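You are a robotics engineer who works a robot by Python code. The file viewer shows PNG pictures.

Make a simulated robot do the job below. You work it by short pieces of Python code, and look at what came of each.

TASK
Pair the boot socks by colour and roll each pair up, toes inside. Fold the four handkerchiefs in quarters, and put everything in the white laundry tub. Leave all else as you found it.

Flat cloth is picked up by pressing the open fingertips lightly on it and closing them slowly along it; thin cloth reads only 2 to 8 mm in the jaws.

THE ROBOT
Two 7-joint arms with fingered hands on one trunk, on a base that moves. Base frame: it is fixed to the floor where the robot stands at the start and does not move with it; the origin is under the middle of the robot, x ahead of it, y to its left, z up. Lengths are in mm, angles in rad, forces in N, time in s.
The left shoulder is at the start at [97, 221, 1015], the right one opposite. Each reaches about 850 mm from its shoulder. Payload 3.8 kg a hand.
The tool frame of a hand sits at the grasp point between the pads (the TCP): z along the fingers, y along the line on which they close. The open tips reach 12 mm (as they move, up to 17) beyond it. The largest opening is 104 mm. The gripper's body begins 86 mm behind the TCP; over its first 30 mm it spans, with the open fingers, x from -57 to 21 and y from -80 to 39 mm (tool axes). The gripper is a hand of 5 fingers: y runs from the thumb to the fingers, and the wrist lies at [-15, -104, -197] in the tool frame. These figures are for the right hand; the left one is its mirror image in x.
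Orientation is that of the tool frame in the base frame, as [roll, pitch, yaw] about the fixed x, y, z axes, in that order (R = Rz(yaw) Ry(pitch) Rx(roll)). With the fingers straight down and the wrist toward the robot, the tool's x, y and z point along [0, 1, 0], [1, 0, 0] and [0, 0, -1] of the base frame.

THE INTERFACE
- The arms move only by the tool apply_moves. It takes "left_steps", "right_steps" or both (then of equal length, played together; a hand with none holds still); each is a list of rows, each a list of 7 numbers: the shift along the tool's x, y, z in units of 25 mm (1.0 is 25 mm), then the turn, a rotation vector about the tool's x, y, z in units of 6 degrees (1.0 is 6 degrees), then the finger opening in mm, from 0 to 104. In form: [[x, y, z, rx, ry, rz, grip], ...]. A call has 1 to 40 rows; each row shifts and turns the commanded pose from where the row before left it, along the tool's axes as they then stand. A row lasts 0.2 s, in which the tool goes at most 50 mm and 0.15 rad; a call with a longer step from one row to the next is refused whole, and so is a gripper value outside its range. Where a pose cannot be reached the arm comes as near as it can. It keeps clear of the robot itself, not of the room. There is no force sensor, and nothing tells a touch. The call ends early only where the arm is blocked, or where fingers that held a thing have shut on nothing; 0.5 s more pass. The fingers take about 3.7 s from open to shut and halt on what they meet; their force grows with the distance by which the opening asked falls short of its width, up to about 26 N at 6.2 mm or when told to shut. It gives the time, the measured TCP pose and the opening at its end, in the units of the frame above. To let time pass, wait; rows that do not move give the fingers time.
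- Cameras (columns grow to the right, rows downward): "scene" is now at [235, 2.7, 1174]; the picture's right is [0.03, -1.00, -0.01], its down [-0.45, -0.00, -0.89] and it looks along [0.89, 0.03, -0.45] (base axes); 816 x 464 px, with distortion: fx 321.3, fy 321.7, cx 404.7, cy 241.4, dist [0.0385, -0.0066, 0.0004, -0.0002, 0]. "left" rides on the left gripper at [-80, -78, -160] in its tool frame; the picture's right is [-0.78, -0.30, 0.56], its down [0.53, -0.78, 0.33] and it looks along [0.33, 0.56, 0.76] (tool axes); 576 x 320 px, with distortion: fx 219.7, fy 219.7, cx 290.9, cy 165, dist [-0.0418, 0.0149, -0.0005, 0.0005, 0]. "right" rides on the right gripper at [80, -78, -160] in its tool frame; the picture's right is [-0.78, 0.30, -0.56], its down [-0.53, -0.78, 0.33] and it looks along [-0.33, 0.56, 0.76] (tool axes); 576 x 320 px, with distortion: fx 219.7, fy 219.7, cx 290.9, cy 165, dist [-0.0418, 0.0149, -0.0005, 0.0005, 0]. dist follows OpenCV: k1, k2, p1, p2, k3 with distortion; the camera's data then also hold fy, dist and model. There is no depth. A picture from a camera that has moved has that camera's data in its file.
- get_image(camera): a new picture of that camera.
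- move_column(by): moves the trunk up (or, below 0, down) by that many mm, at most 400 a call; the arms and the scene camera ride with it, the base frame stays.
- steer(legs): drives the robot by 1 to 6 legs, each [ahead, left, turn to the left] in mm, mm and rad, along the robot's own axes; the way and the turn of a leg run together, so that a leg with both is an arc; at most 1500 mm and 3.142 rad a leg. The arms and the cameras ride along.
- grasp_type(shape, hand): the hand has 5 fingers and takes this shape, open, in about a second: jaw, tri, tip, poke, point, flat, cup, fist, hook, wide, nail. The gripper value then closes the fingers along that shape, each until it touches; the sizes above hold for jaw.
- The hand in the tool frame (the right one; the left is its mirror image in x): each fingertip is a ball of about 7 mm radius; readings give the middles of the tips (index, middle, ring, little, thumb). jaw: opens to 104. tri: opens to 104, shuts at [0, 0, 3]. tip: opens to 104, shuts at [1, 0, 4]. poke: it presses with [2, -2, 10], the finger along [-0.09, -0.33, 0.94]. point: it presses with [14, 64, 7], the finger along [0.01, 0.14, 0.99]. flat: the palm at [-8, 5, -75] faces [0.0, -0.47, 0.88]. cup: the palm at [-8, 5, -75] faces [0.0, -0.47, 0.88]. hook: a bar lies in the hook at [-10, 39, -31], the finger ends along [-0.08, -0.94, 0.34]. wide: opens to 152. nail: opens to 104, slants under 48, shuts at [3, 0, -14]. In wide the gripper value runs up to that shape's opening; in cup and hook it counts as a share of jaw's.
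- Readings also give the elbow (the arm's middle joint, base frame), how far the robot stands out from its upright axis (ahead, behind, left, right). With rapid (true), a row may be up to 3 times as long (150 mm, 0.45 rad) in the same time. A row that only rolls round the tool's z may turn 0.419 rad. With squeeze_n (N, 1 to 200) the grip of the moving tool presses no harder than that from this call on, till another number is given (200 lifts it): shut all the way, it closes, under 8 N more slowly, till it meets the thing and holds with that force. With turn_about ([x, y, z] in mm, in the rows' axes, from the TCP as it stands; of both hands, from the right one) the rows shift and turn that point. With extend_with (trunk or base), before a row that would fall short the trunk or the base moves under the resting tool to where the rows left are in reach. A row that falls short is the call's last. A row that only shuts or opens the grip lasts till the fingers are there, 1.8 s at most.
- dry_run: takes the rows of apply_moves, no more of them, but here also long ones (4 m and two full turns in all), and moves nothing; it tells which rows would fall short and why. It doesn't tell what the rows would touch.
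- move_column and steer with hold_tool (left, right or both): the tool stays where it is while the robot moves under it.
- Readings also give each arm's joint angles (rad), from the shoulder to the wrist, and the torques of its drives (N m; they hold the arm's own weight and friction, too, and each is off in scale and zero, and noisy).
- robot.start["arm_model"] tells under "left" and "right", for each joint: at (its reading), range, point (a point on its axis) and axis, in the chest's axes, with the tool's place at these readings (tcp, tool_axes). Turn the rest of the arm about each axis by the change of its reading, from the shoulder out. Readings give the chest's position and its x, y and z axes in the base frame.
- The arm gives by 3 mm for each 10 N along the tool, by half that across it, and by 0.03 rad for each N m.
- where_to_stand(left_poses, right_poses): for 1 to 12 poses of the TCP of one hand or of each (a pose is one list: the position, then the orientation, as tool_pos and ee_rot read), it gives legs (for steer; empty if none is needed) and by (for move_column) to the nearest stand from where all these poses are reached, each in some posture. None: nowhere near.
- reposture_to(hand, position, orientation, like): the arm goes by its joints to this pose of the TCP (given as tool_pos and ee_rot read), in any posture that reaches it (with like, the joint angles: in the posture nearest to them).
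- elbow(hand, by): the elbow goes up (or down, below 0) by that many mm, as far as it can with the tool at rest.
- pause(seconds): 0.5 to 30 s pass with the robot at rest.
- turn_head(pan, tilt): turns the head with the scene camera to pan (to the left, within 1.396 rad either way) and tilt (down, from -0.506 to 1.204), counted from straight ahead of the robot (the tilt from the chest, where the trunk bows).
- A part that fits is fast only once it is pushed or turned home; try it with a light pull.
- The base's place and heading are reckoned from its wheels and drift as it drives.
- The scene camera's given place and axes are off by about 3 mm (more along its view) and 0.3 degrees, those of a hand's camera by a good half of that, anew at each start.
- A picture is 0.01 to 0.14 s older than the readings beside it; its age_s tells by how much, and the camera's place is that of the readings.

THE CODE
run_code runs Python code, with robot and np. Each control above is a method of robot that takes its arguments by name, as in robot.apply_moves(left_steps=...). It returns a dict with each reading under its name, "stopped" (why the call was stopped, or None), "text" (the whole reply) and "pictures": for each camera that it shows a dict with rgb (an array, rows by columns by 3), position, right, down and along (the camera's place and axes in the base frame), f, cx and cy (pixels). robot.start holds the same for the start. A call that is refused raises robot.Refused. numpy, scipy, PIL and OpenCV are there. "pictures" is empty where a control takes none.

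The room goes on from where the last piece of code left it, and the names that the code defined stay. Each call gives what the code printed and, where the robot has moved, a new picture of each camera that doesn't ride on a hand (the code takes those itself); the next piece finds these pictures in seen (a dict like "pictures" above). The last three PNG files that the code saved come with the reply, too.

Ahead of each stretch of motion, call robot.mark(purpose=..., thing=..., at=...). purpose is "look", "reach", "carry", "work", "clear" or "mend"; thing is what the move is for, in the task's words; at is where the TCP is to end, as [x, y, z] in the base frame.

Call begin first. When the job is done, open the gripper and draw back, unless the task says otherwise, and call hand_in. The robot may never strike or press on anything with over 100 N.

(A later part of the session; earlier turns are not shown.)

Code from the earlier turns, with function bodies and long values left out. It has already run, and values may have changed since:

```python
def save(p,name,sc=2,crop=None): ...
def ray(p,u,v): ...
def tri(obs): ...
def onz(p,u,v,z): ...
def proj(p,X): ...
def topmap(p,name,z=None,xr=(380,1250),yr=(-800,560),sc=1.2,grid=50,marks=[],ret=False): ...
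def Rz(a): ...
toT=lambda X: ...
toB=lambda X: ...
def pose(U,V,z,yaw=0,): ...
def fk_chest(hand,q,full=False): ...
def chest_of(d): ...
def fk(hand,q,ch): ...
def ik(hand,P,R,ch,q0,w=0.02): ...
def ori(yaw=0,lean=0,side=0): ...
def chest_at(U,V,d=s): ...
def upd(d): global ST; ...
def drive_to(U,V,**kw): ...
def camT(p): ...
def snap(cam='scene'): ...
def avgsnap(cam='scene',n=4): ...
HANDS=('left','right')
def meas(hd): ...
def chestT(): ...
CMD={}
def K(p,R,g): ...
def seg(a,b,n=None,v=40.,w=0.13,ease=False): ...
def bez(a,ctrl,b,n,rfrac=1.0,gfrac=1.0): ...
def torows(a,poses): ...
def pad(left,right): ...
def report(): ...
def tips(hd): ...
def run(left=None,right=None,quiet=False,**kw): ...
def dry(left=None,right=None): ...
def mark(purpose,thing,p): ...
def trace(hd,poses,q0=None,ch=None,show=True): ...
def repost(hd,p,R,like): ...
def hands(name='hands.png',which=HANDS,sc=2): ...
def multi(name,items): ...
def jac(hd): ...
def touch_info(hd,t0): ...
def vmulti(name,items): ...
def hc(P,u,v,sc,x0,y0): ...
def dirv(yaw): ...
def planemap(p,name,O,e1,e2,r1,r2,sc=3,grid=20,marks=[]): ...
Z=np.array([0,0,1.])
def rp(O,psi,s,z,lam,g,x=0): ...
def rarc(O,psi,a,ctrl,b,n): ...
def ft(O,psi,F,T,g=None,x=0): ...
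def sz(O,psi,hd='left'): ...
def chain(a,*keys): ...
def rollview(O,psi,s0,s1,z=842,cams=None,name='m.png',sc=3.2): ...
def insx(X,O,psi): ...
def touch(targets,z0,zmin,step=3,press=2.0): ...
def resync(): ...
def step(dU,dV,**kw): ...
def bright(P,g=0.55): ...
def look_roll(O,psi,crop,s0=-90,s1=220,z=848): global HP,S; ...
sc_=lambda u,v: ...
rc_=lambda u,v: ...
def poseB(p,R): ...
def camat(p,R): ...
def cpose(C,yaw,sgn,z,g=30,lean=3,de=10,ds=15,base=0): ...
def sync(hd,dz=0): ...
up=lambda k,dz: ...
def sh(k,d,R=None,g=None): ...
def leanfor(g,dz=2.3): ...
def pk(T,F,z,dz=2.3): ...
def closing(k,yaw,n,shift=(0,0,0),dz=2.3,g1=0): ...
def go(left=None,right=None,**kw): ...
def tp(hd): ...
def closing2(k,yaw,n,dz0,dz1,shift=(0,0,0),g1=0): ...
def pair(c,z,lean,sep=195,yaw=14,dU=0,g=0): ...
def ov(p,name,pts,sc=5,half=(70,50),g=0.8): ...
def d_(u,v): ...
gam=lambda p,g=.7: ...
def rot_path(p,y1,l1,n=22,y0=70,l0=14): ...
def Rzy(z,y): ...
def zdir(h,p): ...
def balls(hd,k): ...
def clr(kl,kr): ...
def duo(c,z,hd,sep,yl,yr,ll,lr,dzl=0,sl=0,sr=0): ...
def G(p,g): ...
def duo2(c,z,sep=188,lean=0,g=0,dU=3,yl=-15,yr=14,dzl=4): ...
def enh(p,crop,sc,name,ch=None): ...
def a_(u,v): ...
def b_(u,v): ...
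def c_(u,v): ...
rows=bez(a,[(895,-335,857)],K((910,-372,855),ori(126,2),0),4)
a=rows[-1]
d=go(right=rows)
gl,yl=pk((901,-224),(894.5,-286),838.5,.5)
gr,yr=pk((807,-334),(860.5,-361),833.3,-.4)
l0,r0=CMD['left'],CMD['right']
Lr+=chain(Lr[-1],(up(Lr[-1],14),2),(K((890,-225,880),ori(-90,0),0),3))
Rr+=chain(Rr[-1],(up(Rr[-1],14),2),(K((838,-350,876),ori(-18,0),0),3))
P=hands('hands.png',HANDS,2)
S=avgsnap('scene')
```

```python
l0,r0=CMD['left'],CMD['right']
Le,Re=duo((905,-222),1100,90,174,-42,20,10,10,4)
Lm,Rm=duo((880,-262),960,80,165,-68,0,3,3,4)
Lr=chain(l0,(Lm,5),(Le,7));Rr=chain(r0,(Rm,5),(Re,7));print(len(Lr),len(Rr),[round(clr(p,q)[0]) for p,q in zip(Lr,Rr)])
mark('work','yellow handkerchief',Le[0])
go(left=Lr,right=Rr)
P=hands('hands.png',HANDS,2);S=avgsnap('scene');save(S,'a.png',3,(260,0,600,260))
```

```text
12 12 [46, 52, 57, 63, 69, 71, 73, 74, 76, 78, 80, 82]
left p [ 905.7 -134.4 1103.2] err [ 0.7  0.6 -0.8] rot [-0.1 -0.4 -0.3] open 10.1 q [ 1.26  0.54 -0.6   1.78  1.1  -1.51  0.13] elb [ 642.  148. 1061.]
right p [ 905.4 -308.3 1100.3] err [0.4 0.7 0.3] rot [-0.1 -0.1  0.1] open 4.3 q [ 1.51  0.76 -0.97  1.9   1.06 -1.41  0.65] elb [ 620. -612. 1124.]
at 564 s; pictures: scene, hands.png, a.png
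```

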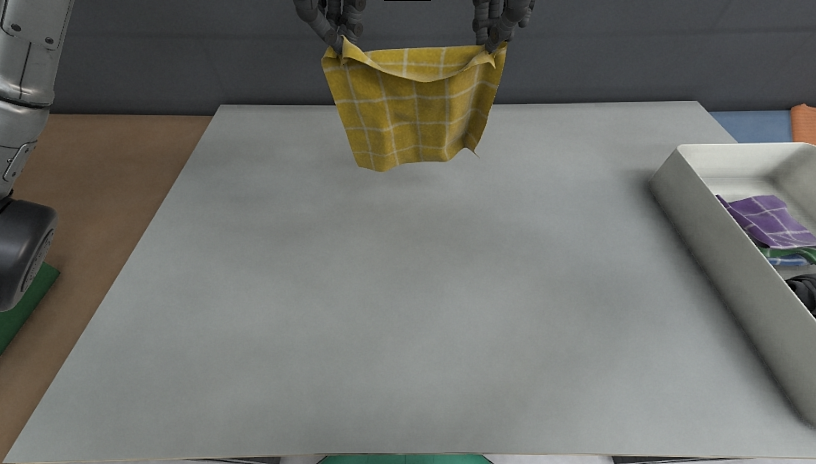

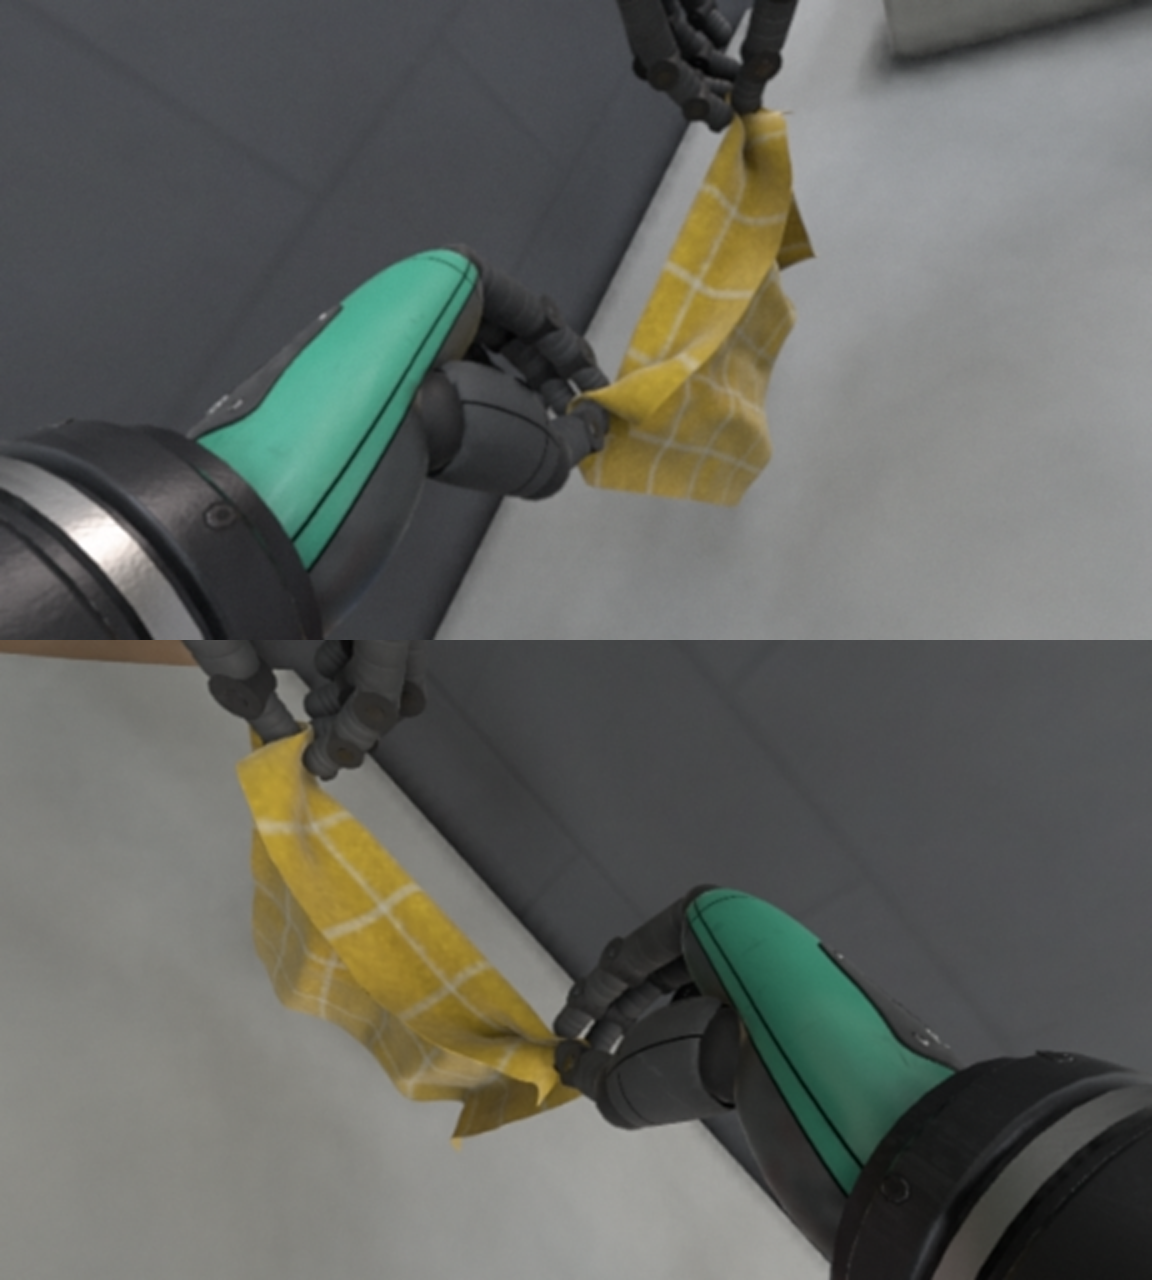

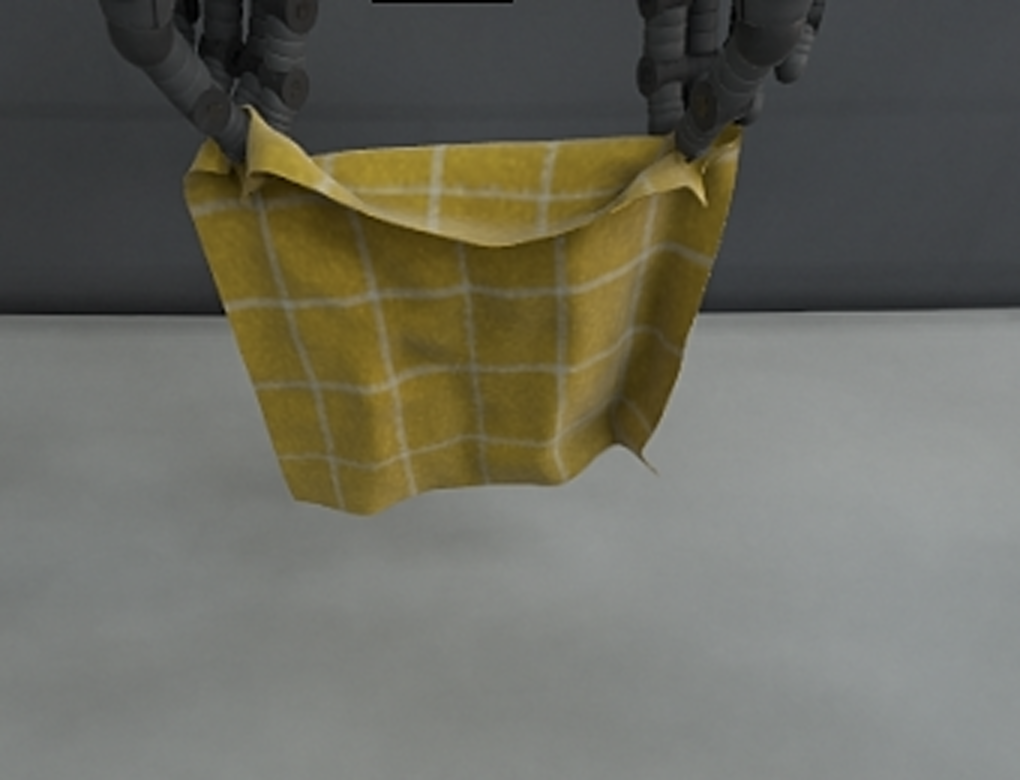

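```python
l0,r0=CMD['left'],CMD['right']
keys=[(duo((1005,-220),1065,90,176,-42,38,10,10,4),4),
      (duo((1002,-219),1026,90,176,-42,38,10,10,4),2),
      (duo((950,-218),975,90,176,-42,36,8,8,4),3),
      (duo((870,-216),922,90,176,-42,32,3,3,4),4),
      (duo((800,-215),890,90,176,-42,28,-3,-3,4),3),
      (duo((762,-215),880,90,176,-42,26,-8,-8,4),2)]
Lr=chain(l0,*[(k[0],n) for k,n in keys]);Rr=chain(r0,*[(k[1],n) for k,n in keys]);print(len(Lr),len(Rr))
print([round(clr(a,b)[0]) for a,b in zip(Lr,Rr)])
mark('work','yellow handkerchief',Lr[-1][0])
go(left=Lr,right=Rr)
P=hands('hands.png',HANDS,2);S=avgsnap('scene');save(S,'a.png',3,(250,90,600,320))
```

```text
18 18
[93, 103, 114, 114, 114, 114, 113, 113, 112, 107, 101, 95, 89, 79, 70, 61, 51, 41]
left p [ 763.9 -126.3  882.6] err [ 1.9  0.7 -1.4] rot [-0.1 -0.4 -0.1] open 10.1 q [ 0.78  0.76 -0.78  2.2   0.89 -1.47  0.33] elb [551. 199. 983.]
right p [ 762.5 -302.6  879. ] err [ 0.5  0.4 -1. ] rot [-0.  -0.2 -0.2] open 4.3 q [ 1.11  0.93 -1.16  2.25  0.89 -1.35  0.78] elb [ 562. -646. 1051.]
at 568 s; pictures: scene, hands.png, a.png
```

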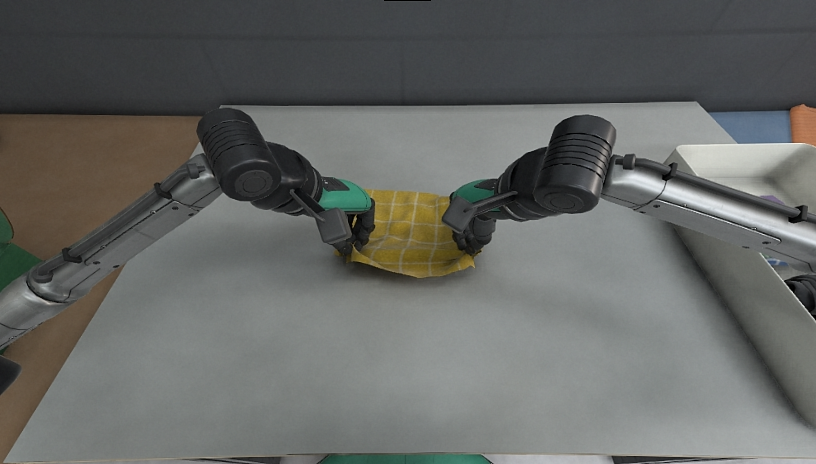

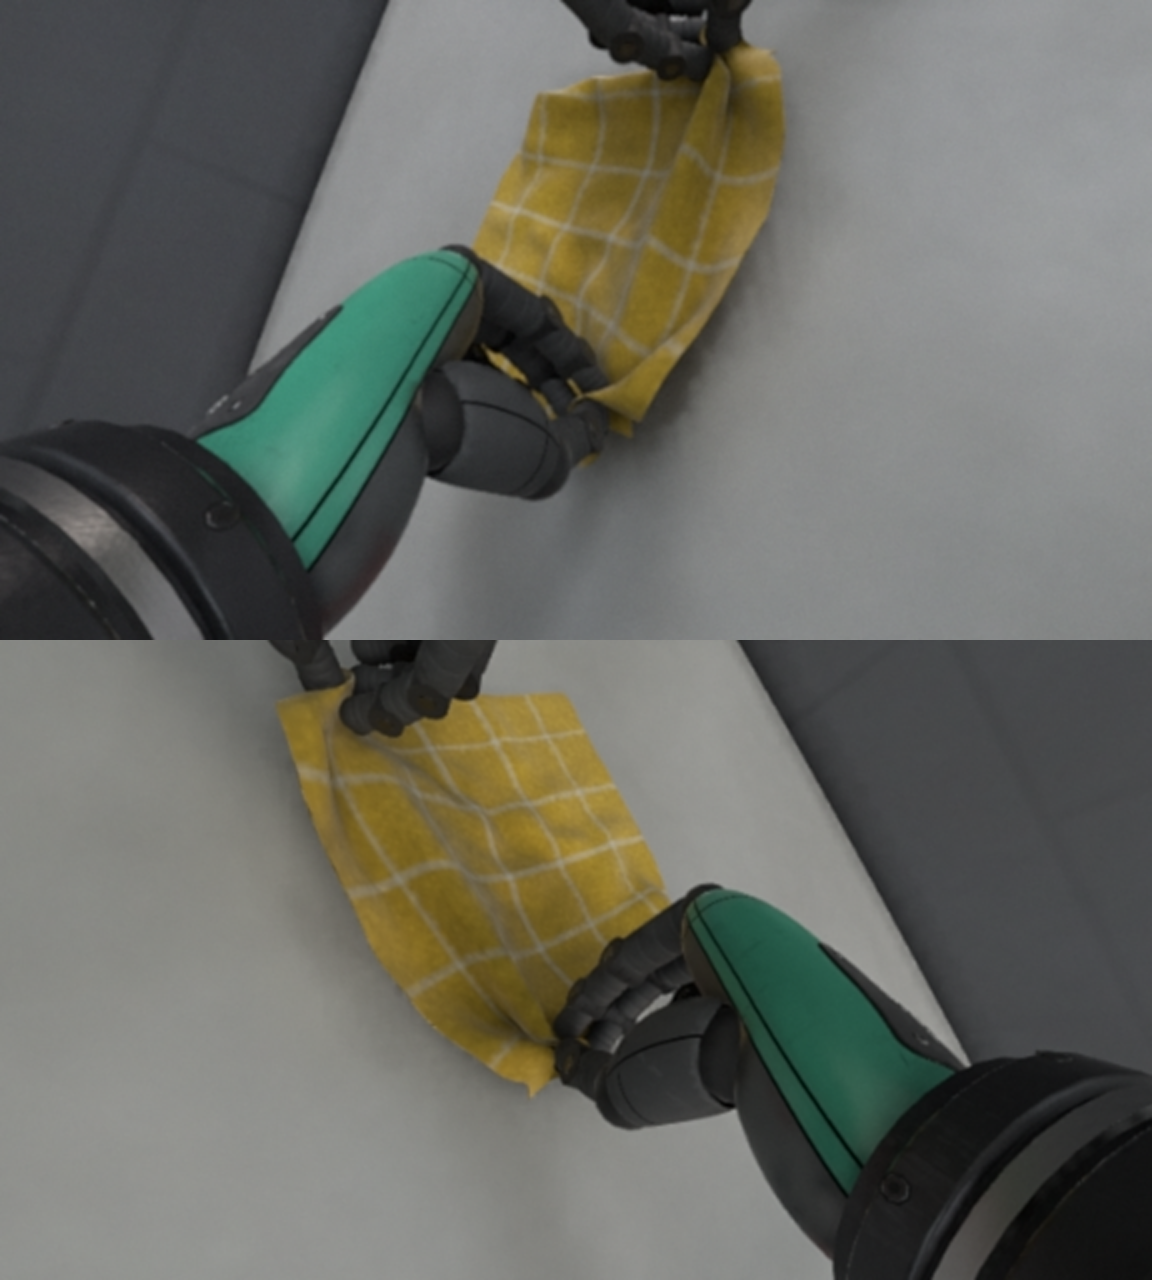

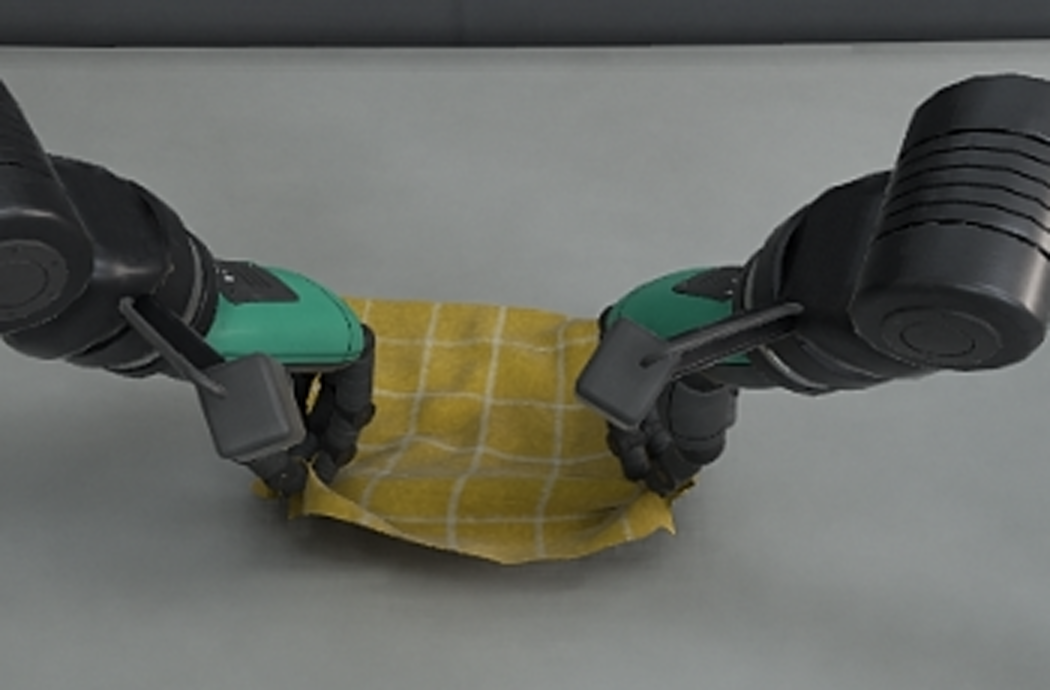

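```python
l0,r0=CMD['left'],CMD['right']
Ld,Rd=duo((760,-215),836,90,176,-42,26,1,1,4.5)
Lr=chain(l0,(Ld,4));Rr=chain(r0,(Rd,4))
Lr+=closing2(Ld,-42,9,1.2,1.0,shift=-27*dirv(-42)-Z*1,g1=50);Rr+=closing2(Rd,26,9,.8,.6,shift=-27*dirv(26)-Z*1,g1=50)
Lr+=seg(Lr[-1],up(Lr[-1],40),2);Rr+=seg(Rr[-1],up(Rr[-1],40),2)
e=G(duo((805,-215),915,90,250,-18,18,0,0,4),54)
Lr+=seg(Lr[-1],e[0],4);Rr+=seg(Rr[-1],e[1],4)
print([round(clr(a,b)[0]) for a,b in zip(Lr,Rr)])
mark('clear','yellow handkerchief',Lr[-1][0])
go(left=Lr,right=Rr)
P=hands('hands.png',HANDS,2);S=avgsnap('scene');save(S,'a.png',3,(250,90,600,320))
```

```text
[49, 56, 63, 70, 79, 81, 83, 85, 88, 90, 93, 96, 99, 99, 99, 94, 90, 86, 82]
left p [806.5 -89.4 917.1] err [ 1.5  0.6 -1.9] rot [-0.3  0.1 -0.1] open 53.3 q [ 0.75  0.8  -0.68  2.25  0.7  -1.5   0.67] elb [541. 210. 988.]
right p [ 806.  -340.2  914.7] err [ 1.  -0.2 -0.3] rot [0.1 0.1 0.2] open 54.0 q [ 1.12  1.04 -1.08  2.25  0.86 -1.27  0.83] elb [ 542. -666. 1069.]
at 572 s; pictures: scene, hands.png, a.png
```

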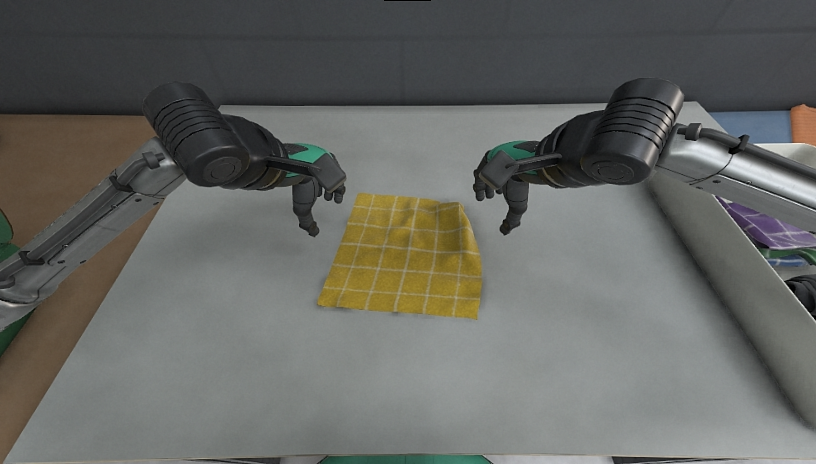

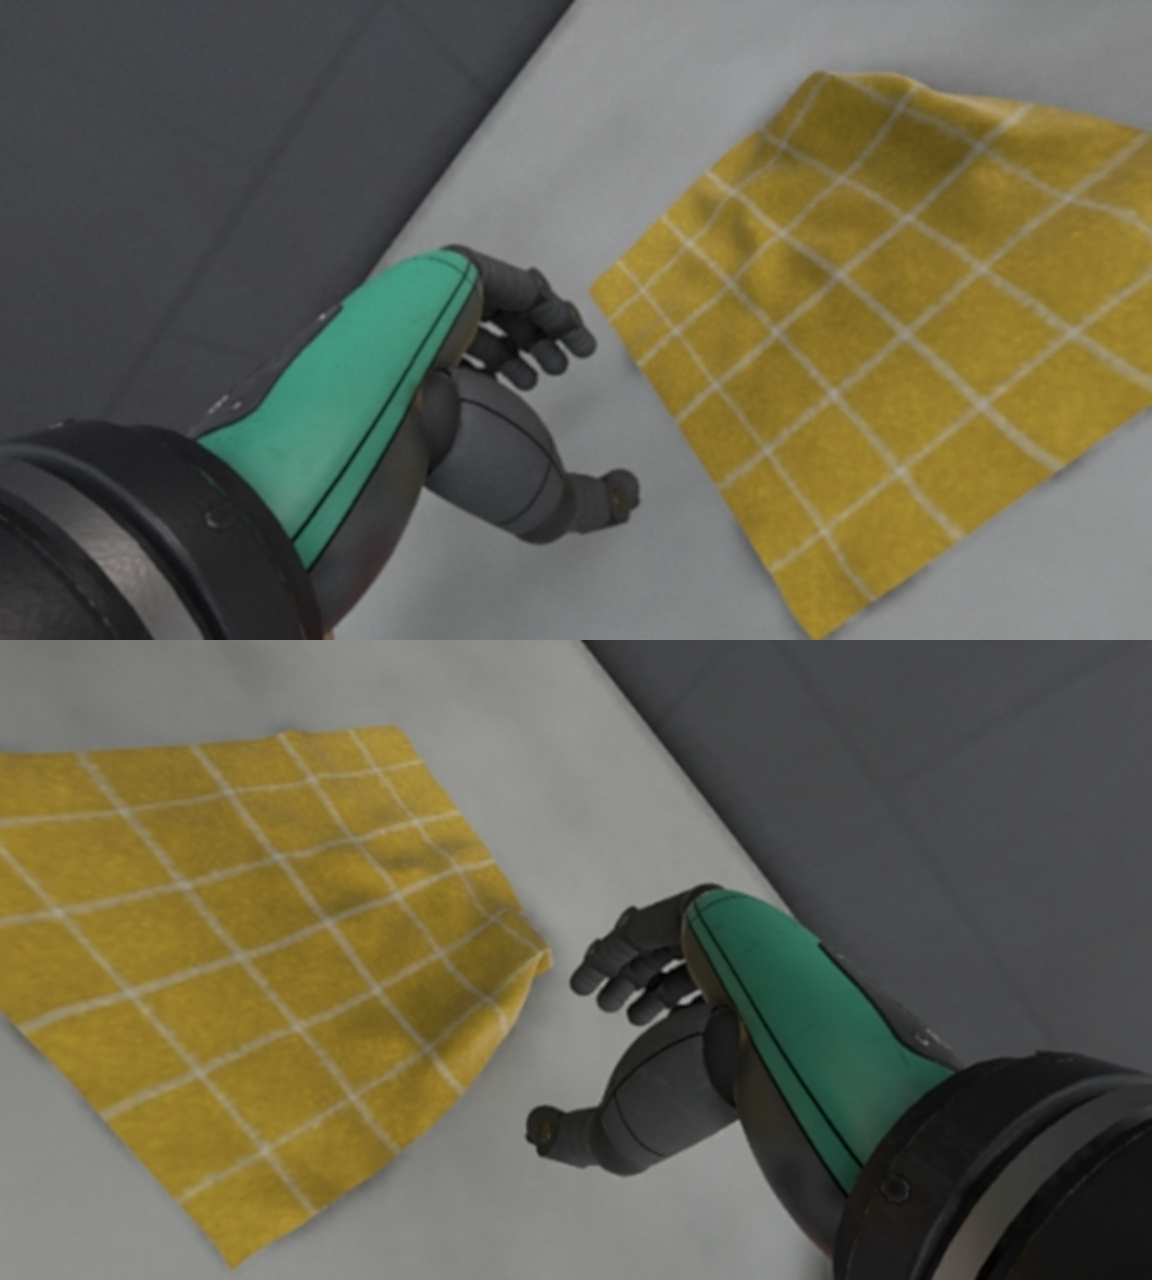

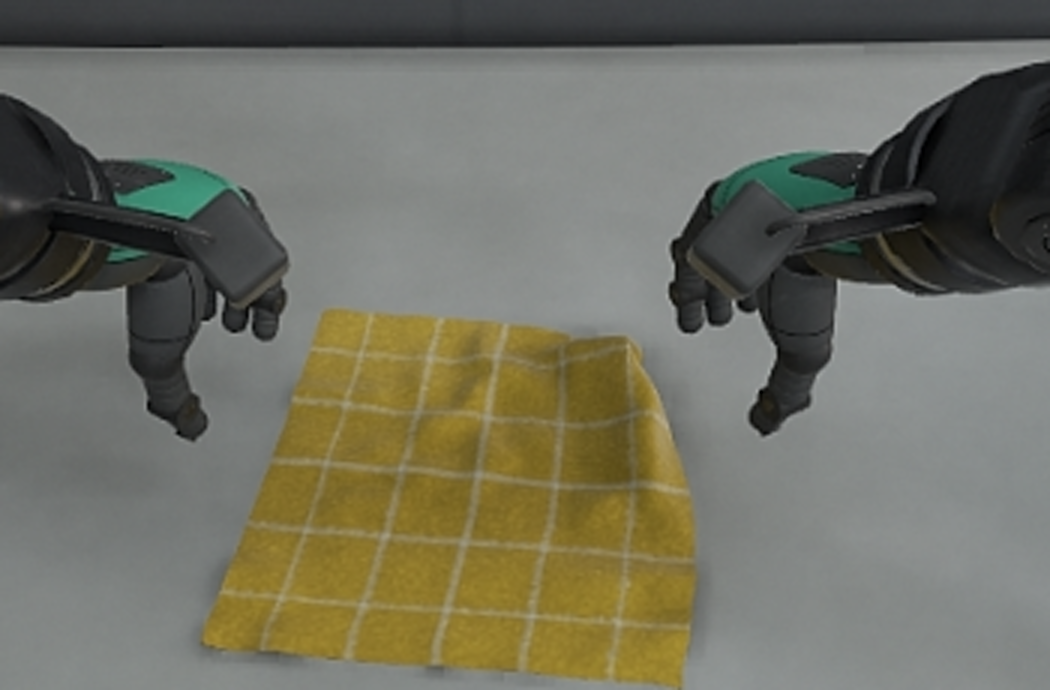

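```python
topmap(P['left'],'a.png',829,(660,950),(-370,-60),3.2,20)
topmap(P['right'],'b.png',829,(660,950),(-370,-60),3.2,20)
```

```text
at 572 s; pictures: a.png, b.png
```

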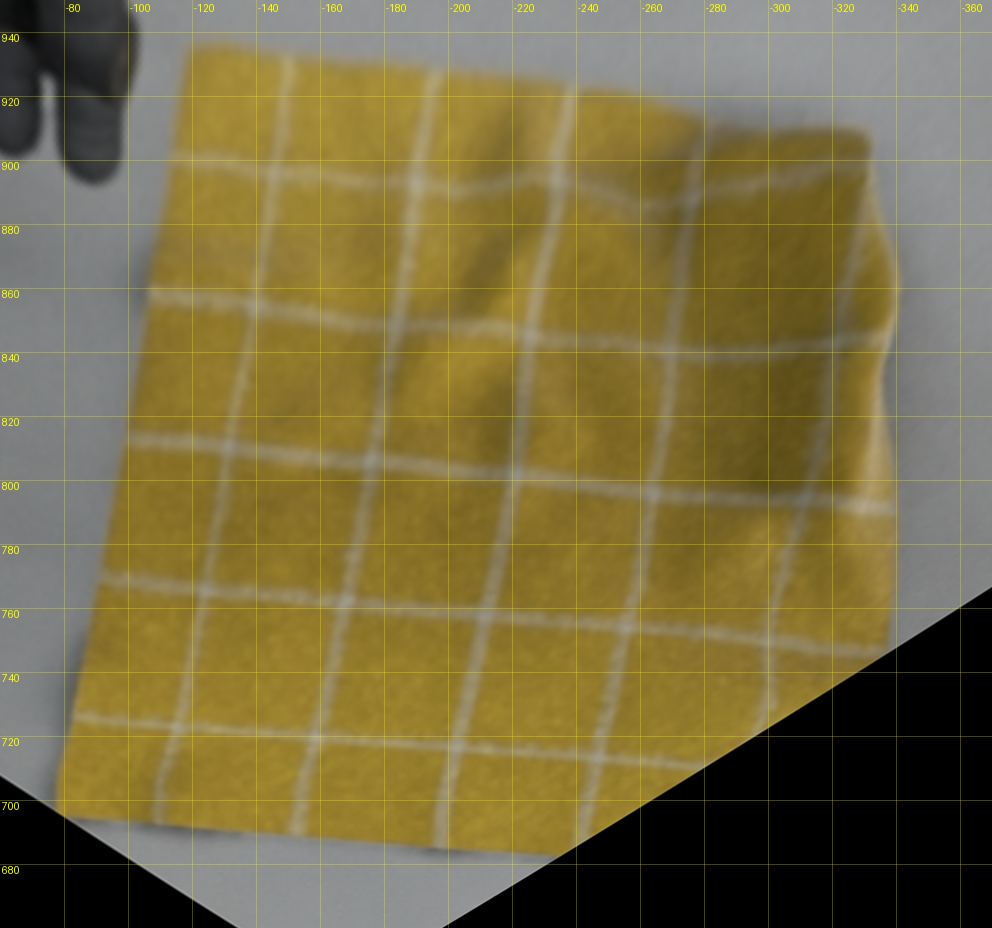

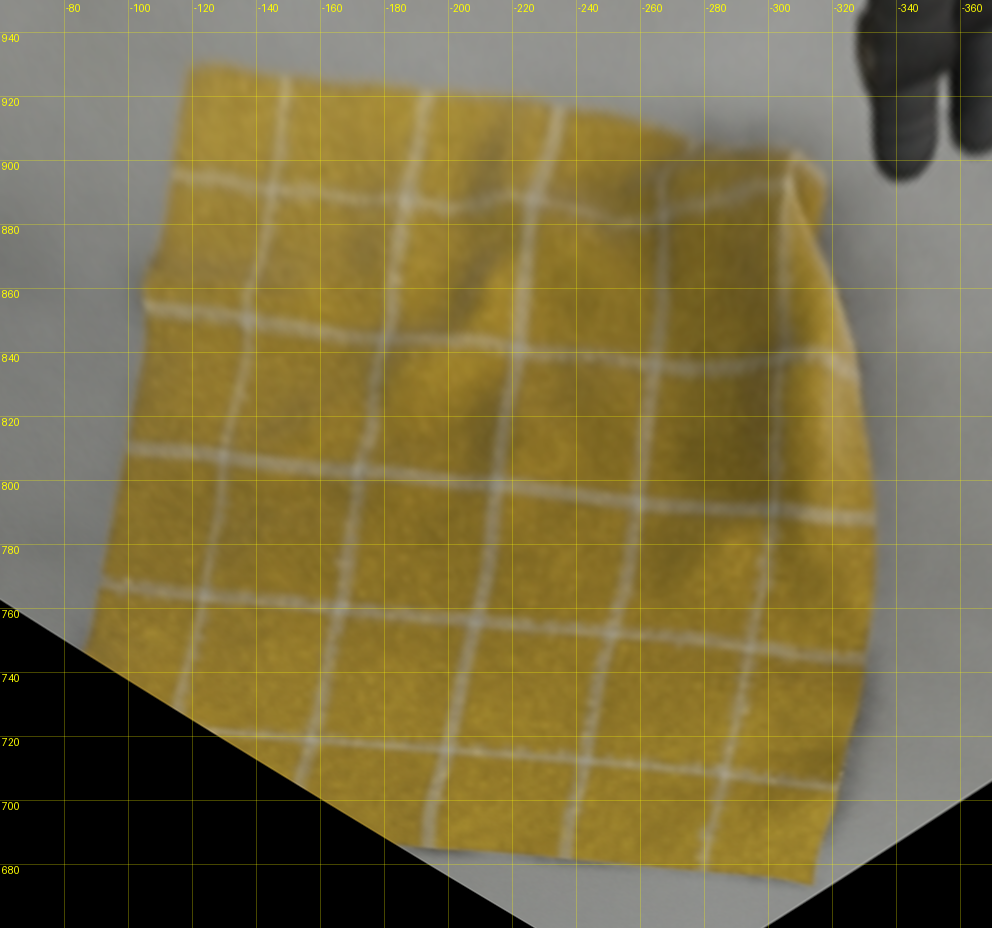

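```python
l0,r0=CMD['left'],CMD['right']
yl,yr=-20,6
gl=K((813.5,-123,838.5),ori(yl,leanfor(50,.5)),50);gr=K((792,-307,833.3),ori(yr,leanfor(50,-.6)),50)
print(clr(gl,gr))
Lr=bez(l0,[(812,-120,890)],up(gl,12),4)+seg(up(gl,12),gl,2);Rr=bez(r0,[(792,-310,885)],up(gr,12),4)+seg(up(gr,12),gr,2)
mark('reach','yellow handkerchief',gr[0])
Lr+=[gl]*3+closing2(gl,yl,4,.5,.75,g1=33);Rr+=closing2(gr,yr,7,-.6,0,g1=18)
go(left=Lr,right=Rr)
P=hands('hands.png',HANDS,2);S=avgsnap('scene');save(S,'a.png',3,(250,90,600,320));print(tp('left'),tp('right'))
```

```text
(np.float64(0.6125929334809115), 0, 0)
left p [ 816.1 -123.   841.2] err [2.6 0.  2.7] rot [-0.2 -0.4 -0.3] open 28.8 q [ 0.68  0.72 -0.83  2.13  0.51 -1.32  0.67] elb [535. 191. 961.]
right p [ 794.6 -305.8  836.6] err [2.6 1.2 3.3] rot [ 0.  -0.7 -0.1] open 19.8 q [ 1.    0.87 -1.24  2.21  0.48 -1.37  1.17] elb [ 558. -633. 1022.]
[[832.4, -135.4, 838.3], [840.7, -120.5, 839.7], [801.5, -119.6, 840.4]] [[805.2, -299.1, 834.0], [811.0, -315.5, 834.7], [786.4, -305.2, 836.3]]
at 576 s; pictures: scene, hands.png, a.png
```

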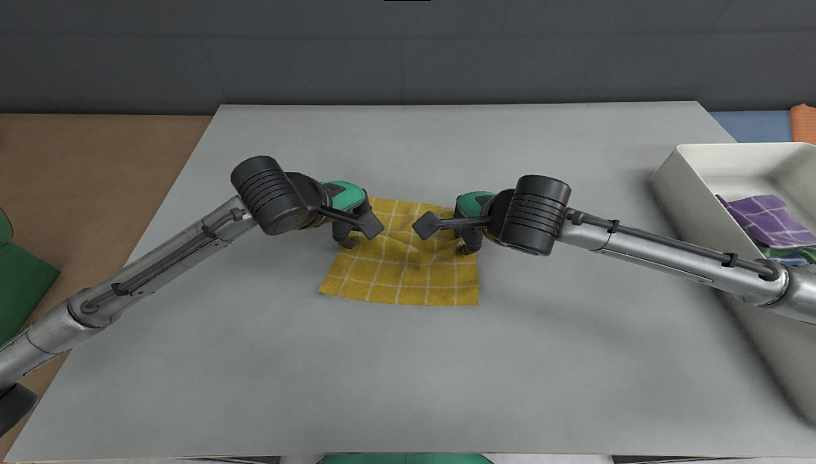

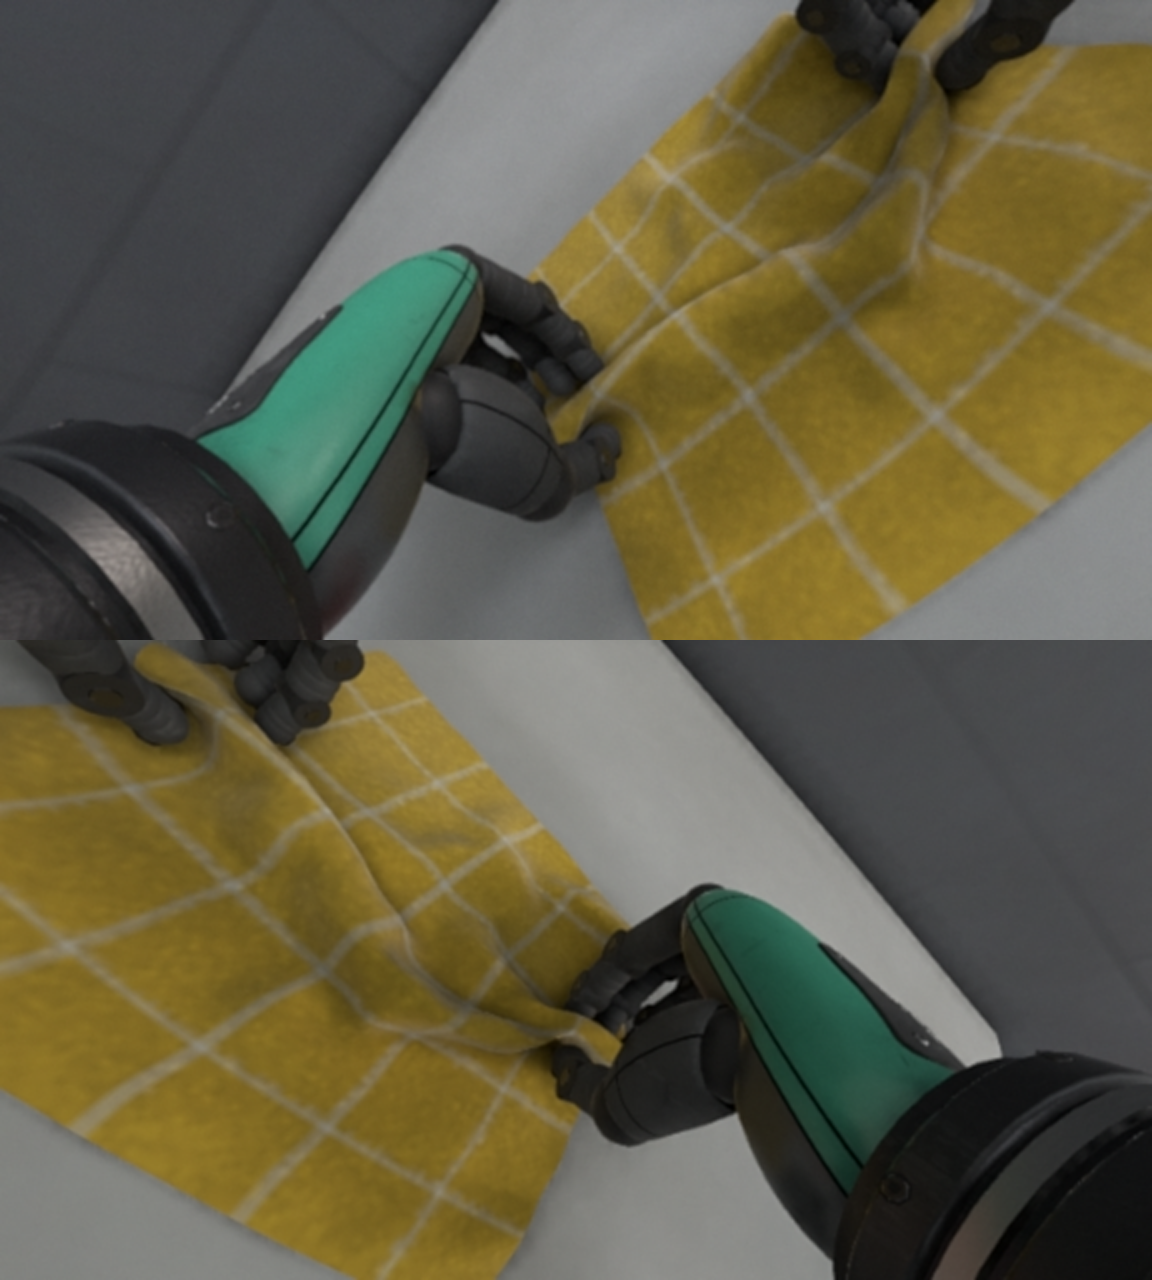

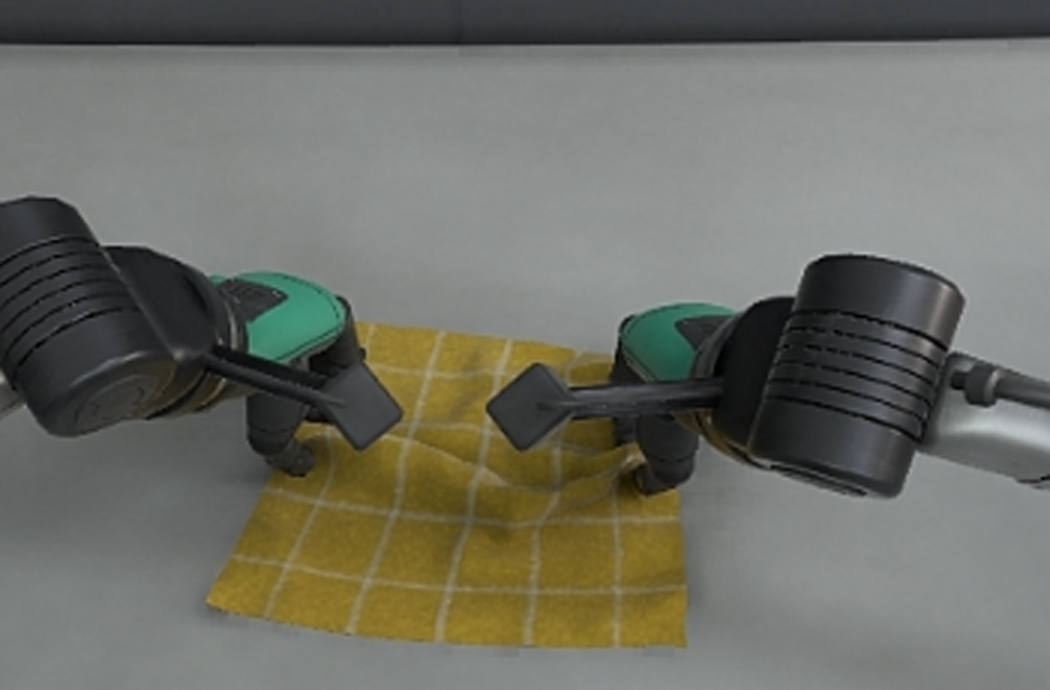

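```python
l0,r0=CMD['left'],CMD['right']
Lr=closing2(l0,yl,7,.75,1.2,g1=0);Rr=closing2(r0,yr,5,0,.3,g1=0);Lr+=[Lr[-1]]*2;Rr+=[Rr[-1]]*4
Lr+=seg(Lr[-1],up(Lr[-1],16),2);Rr+=seg(Rr[-1],up(Rr[-1],16),2)
ks=[(duo2((880,-214),975,190,8,yl=-14,yr=12),7)]
Lr+=chain(Lr[-1],*[(k[0],n) for k,n in ks]);Rr+=chain(Rr[-1],*[(k[1],n) for k,n in ks])
mark('work','yellow handkerchief',Lr[-1][0])
go(left=Lr,right=Rr)
P=hands('hands.png',HANDS,2);S=avgsnap('scene');save(S,'a.png',3,(250,60,600,290))
```

```text
left p [ 885.3 -118.5  978. ] err [ 2.3  0.5 -1. ] rot [-0.2 -0.2 -0. ] open 13.0 q [ 0.95  0.6  -0.7   2.05  0.59 -1.52  0.66] elb [596. 162. 995.]
right p [ 878.2 -308.3  974.7] err [ 1.2  0.7 -0.3] rot [ 0.2 -0.3  0.1] open 7.9 q [ 1.24  0.82 -1.05  2.08  0.75 -1.36  0.9 ] elb [ 594. -626. 1067.]
at 581 s; pictures: scene, hands.png, a.png
```

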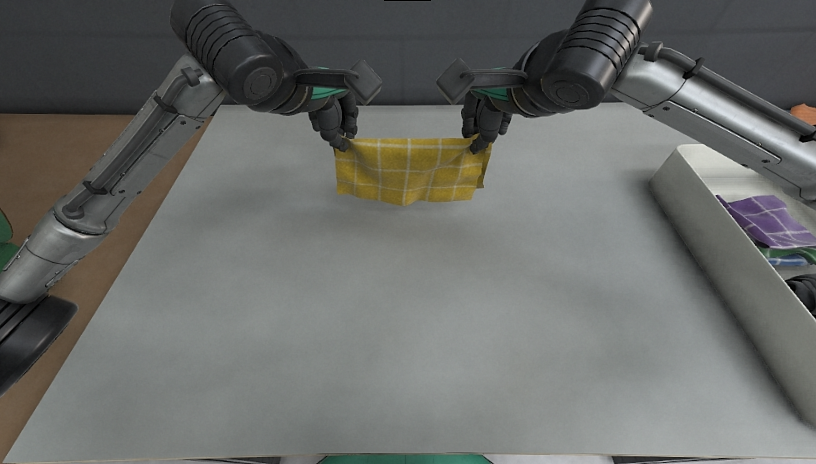

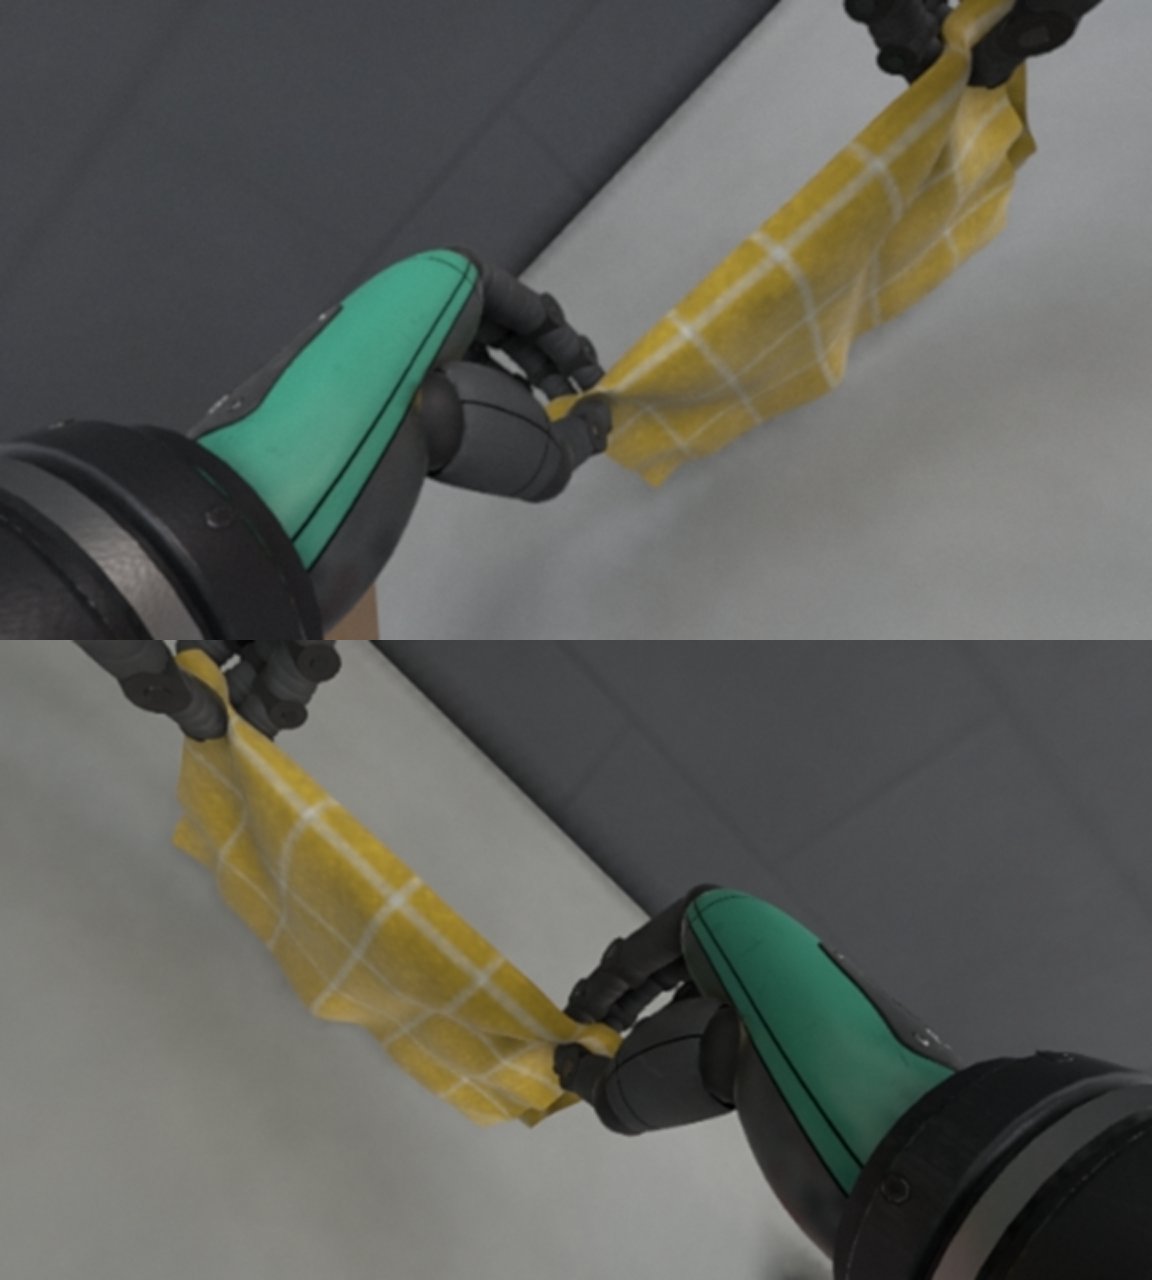

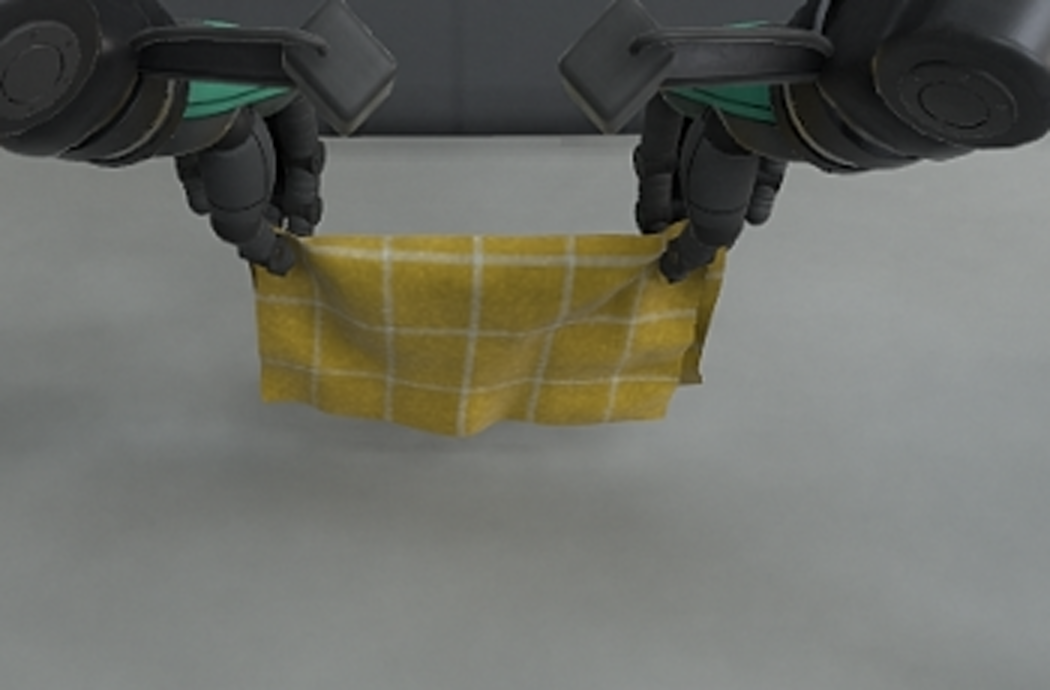

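```python
l0,r0=CMD['left'],CMD['right']
ks=[(duo2((960,-214),960,190,14,yl=-13,yr=12),3),(duo2((958,-214),934,190,18,yl=-13,yr=12),2),(duo2((925,-214),902,190,24,yl=-13,yr=12),3),(duo2((870,-214),872,190,30,yl=-13,yr=12),3),(duo2((805,-214),848,190,34,yl=-13,yr=12),4)]
Lr=chain(l0,*[(k[0],n) for k,n in ks]);Rr=chain(r0,*[(k[1],n) for k,n in ks])
mark('work','yellow handkerchief',Lr[-1][0])
go(left=Lr,right=Rr)
P=hands('hands.png',HANDS,2);S=avgsnap('scene');save(S,'a.png',3,(250,90,600,320))
```

```text
left p [ 809.9 -118.6  850.9] err [ 1.9  0.4 -1.1] rot [ 0.  -0.1 -0.3] open 13.0 q [ 0.2   0.8  -0.76  2.31 -0.41 -0.9   1.1 ] elb [434. 211. 936.]
right p [ 803.1 -308.6  847.7] err [ 1.1  0.4 -0.3] rot [ 0.3 -0.1  0.2] open 7.9 q [ 0.61  1.02 -1.2   2.32 -0.45 -1.01  1.46] elb [ 481. -664. 1001.]
at 584 s; pictures: scene, hands.png, a.png
```

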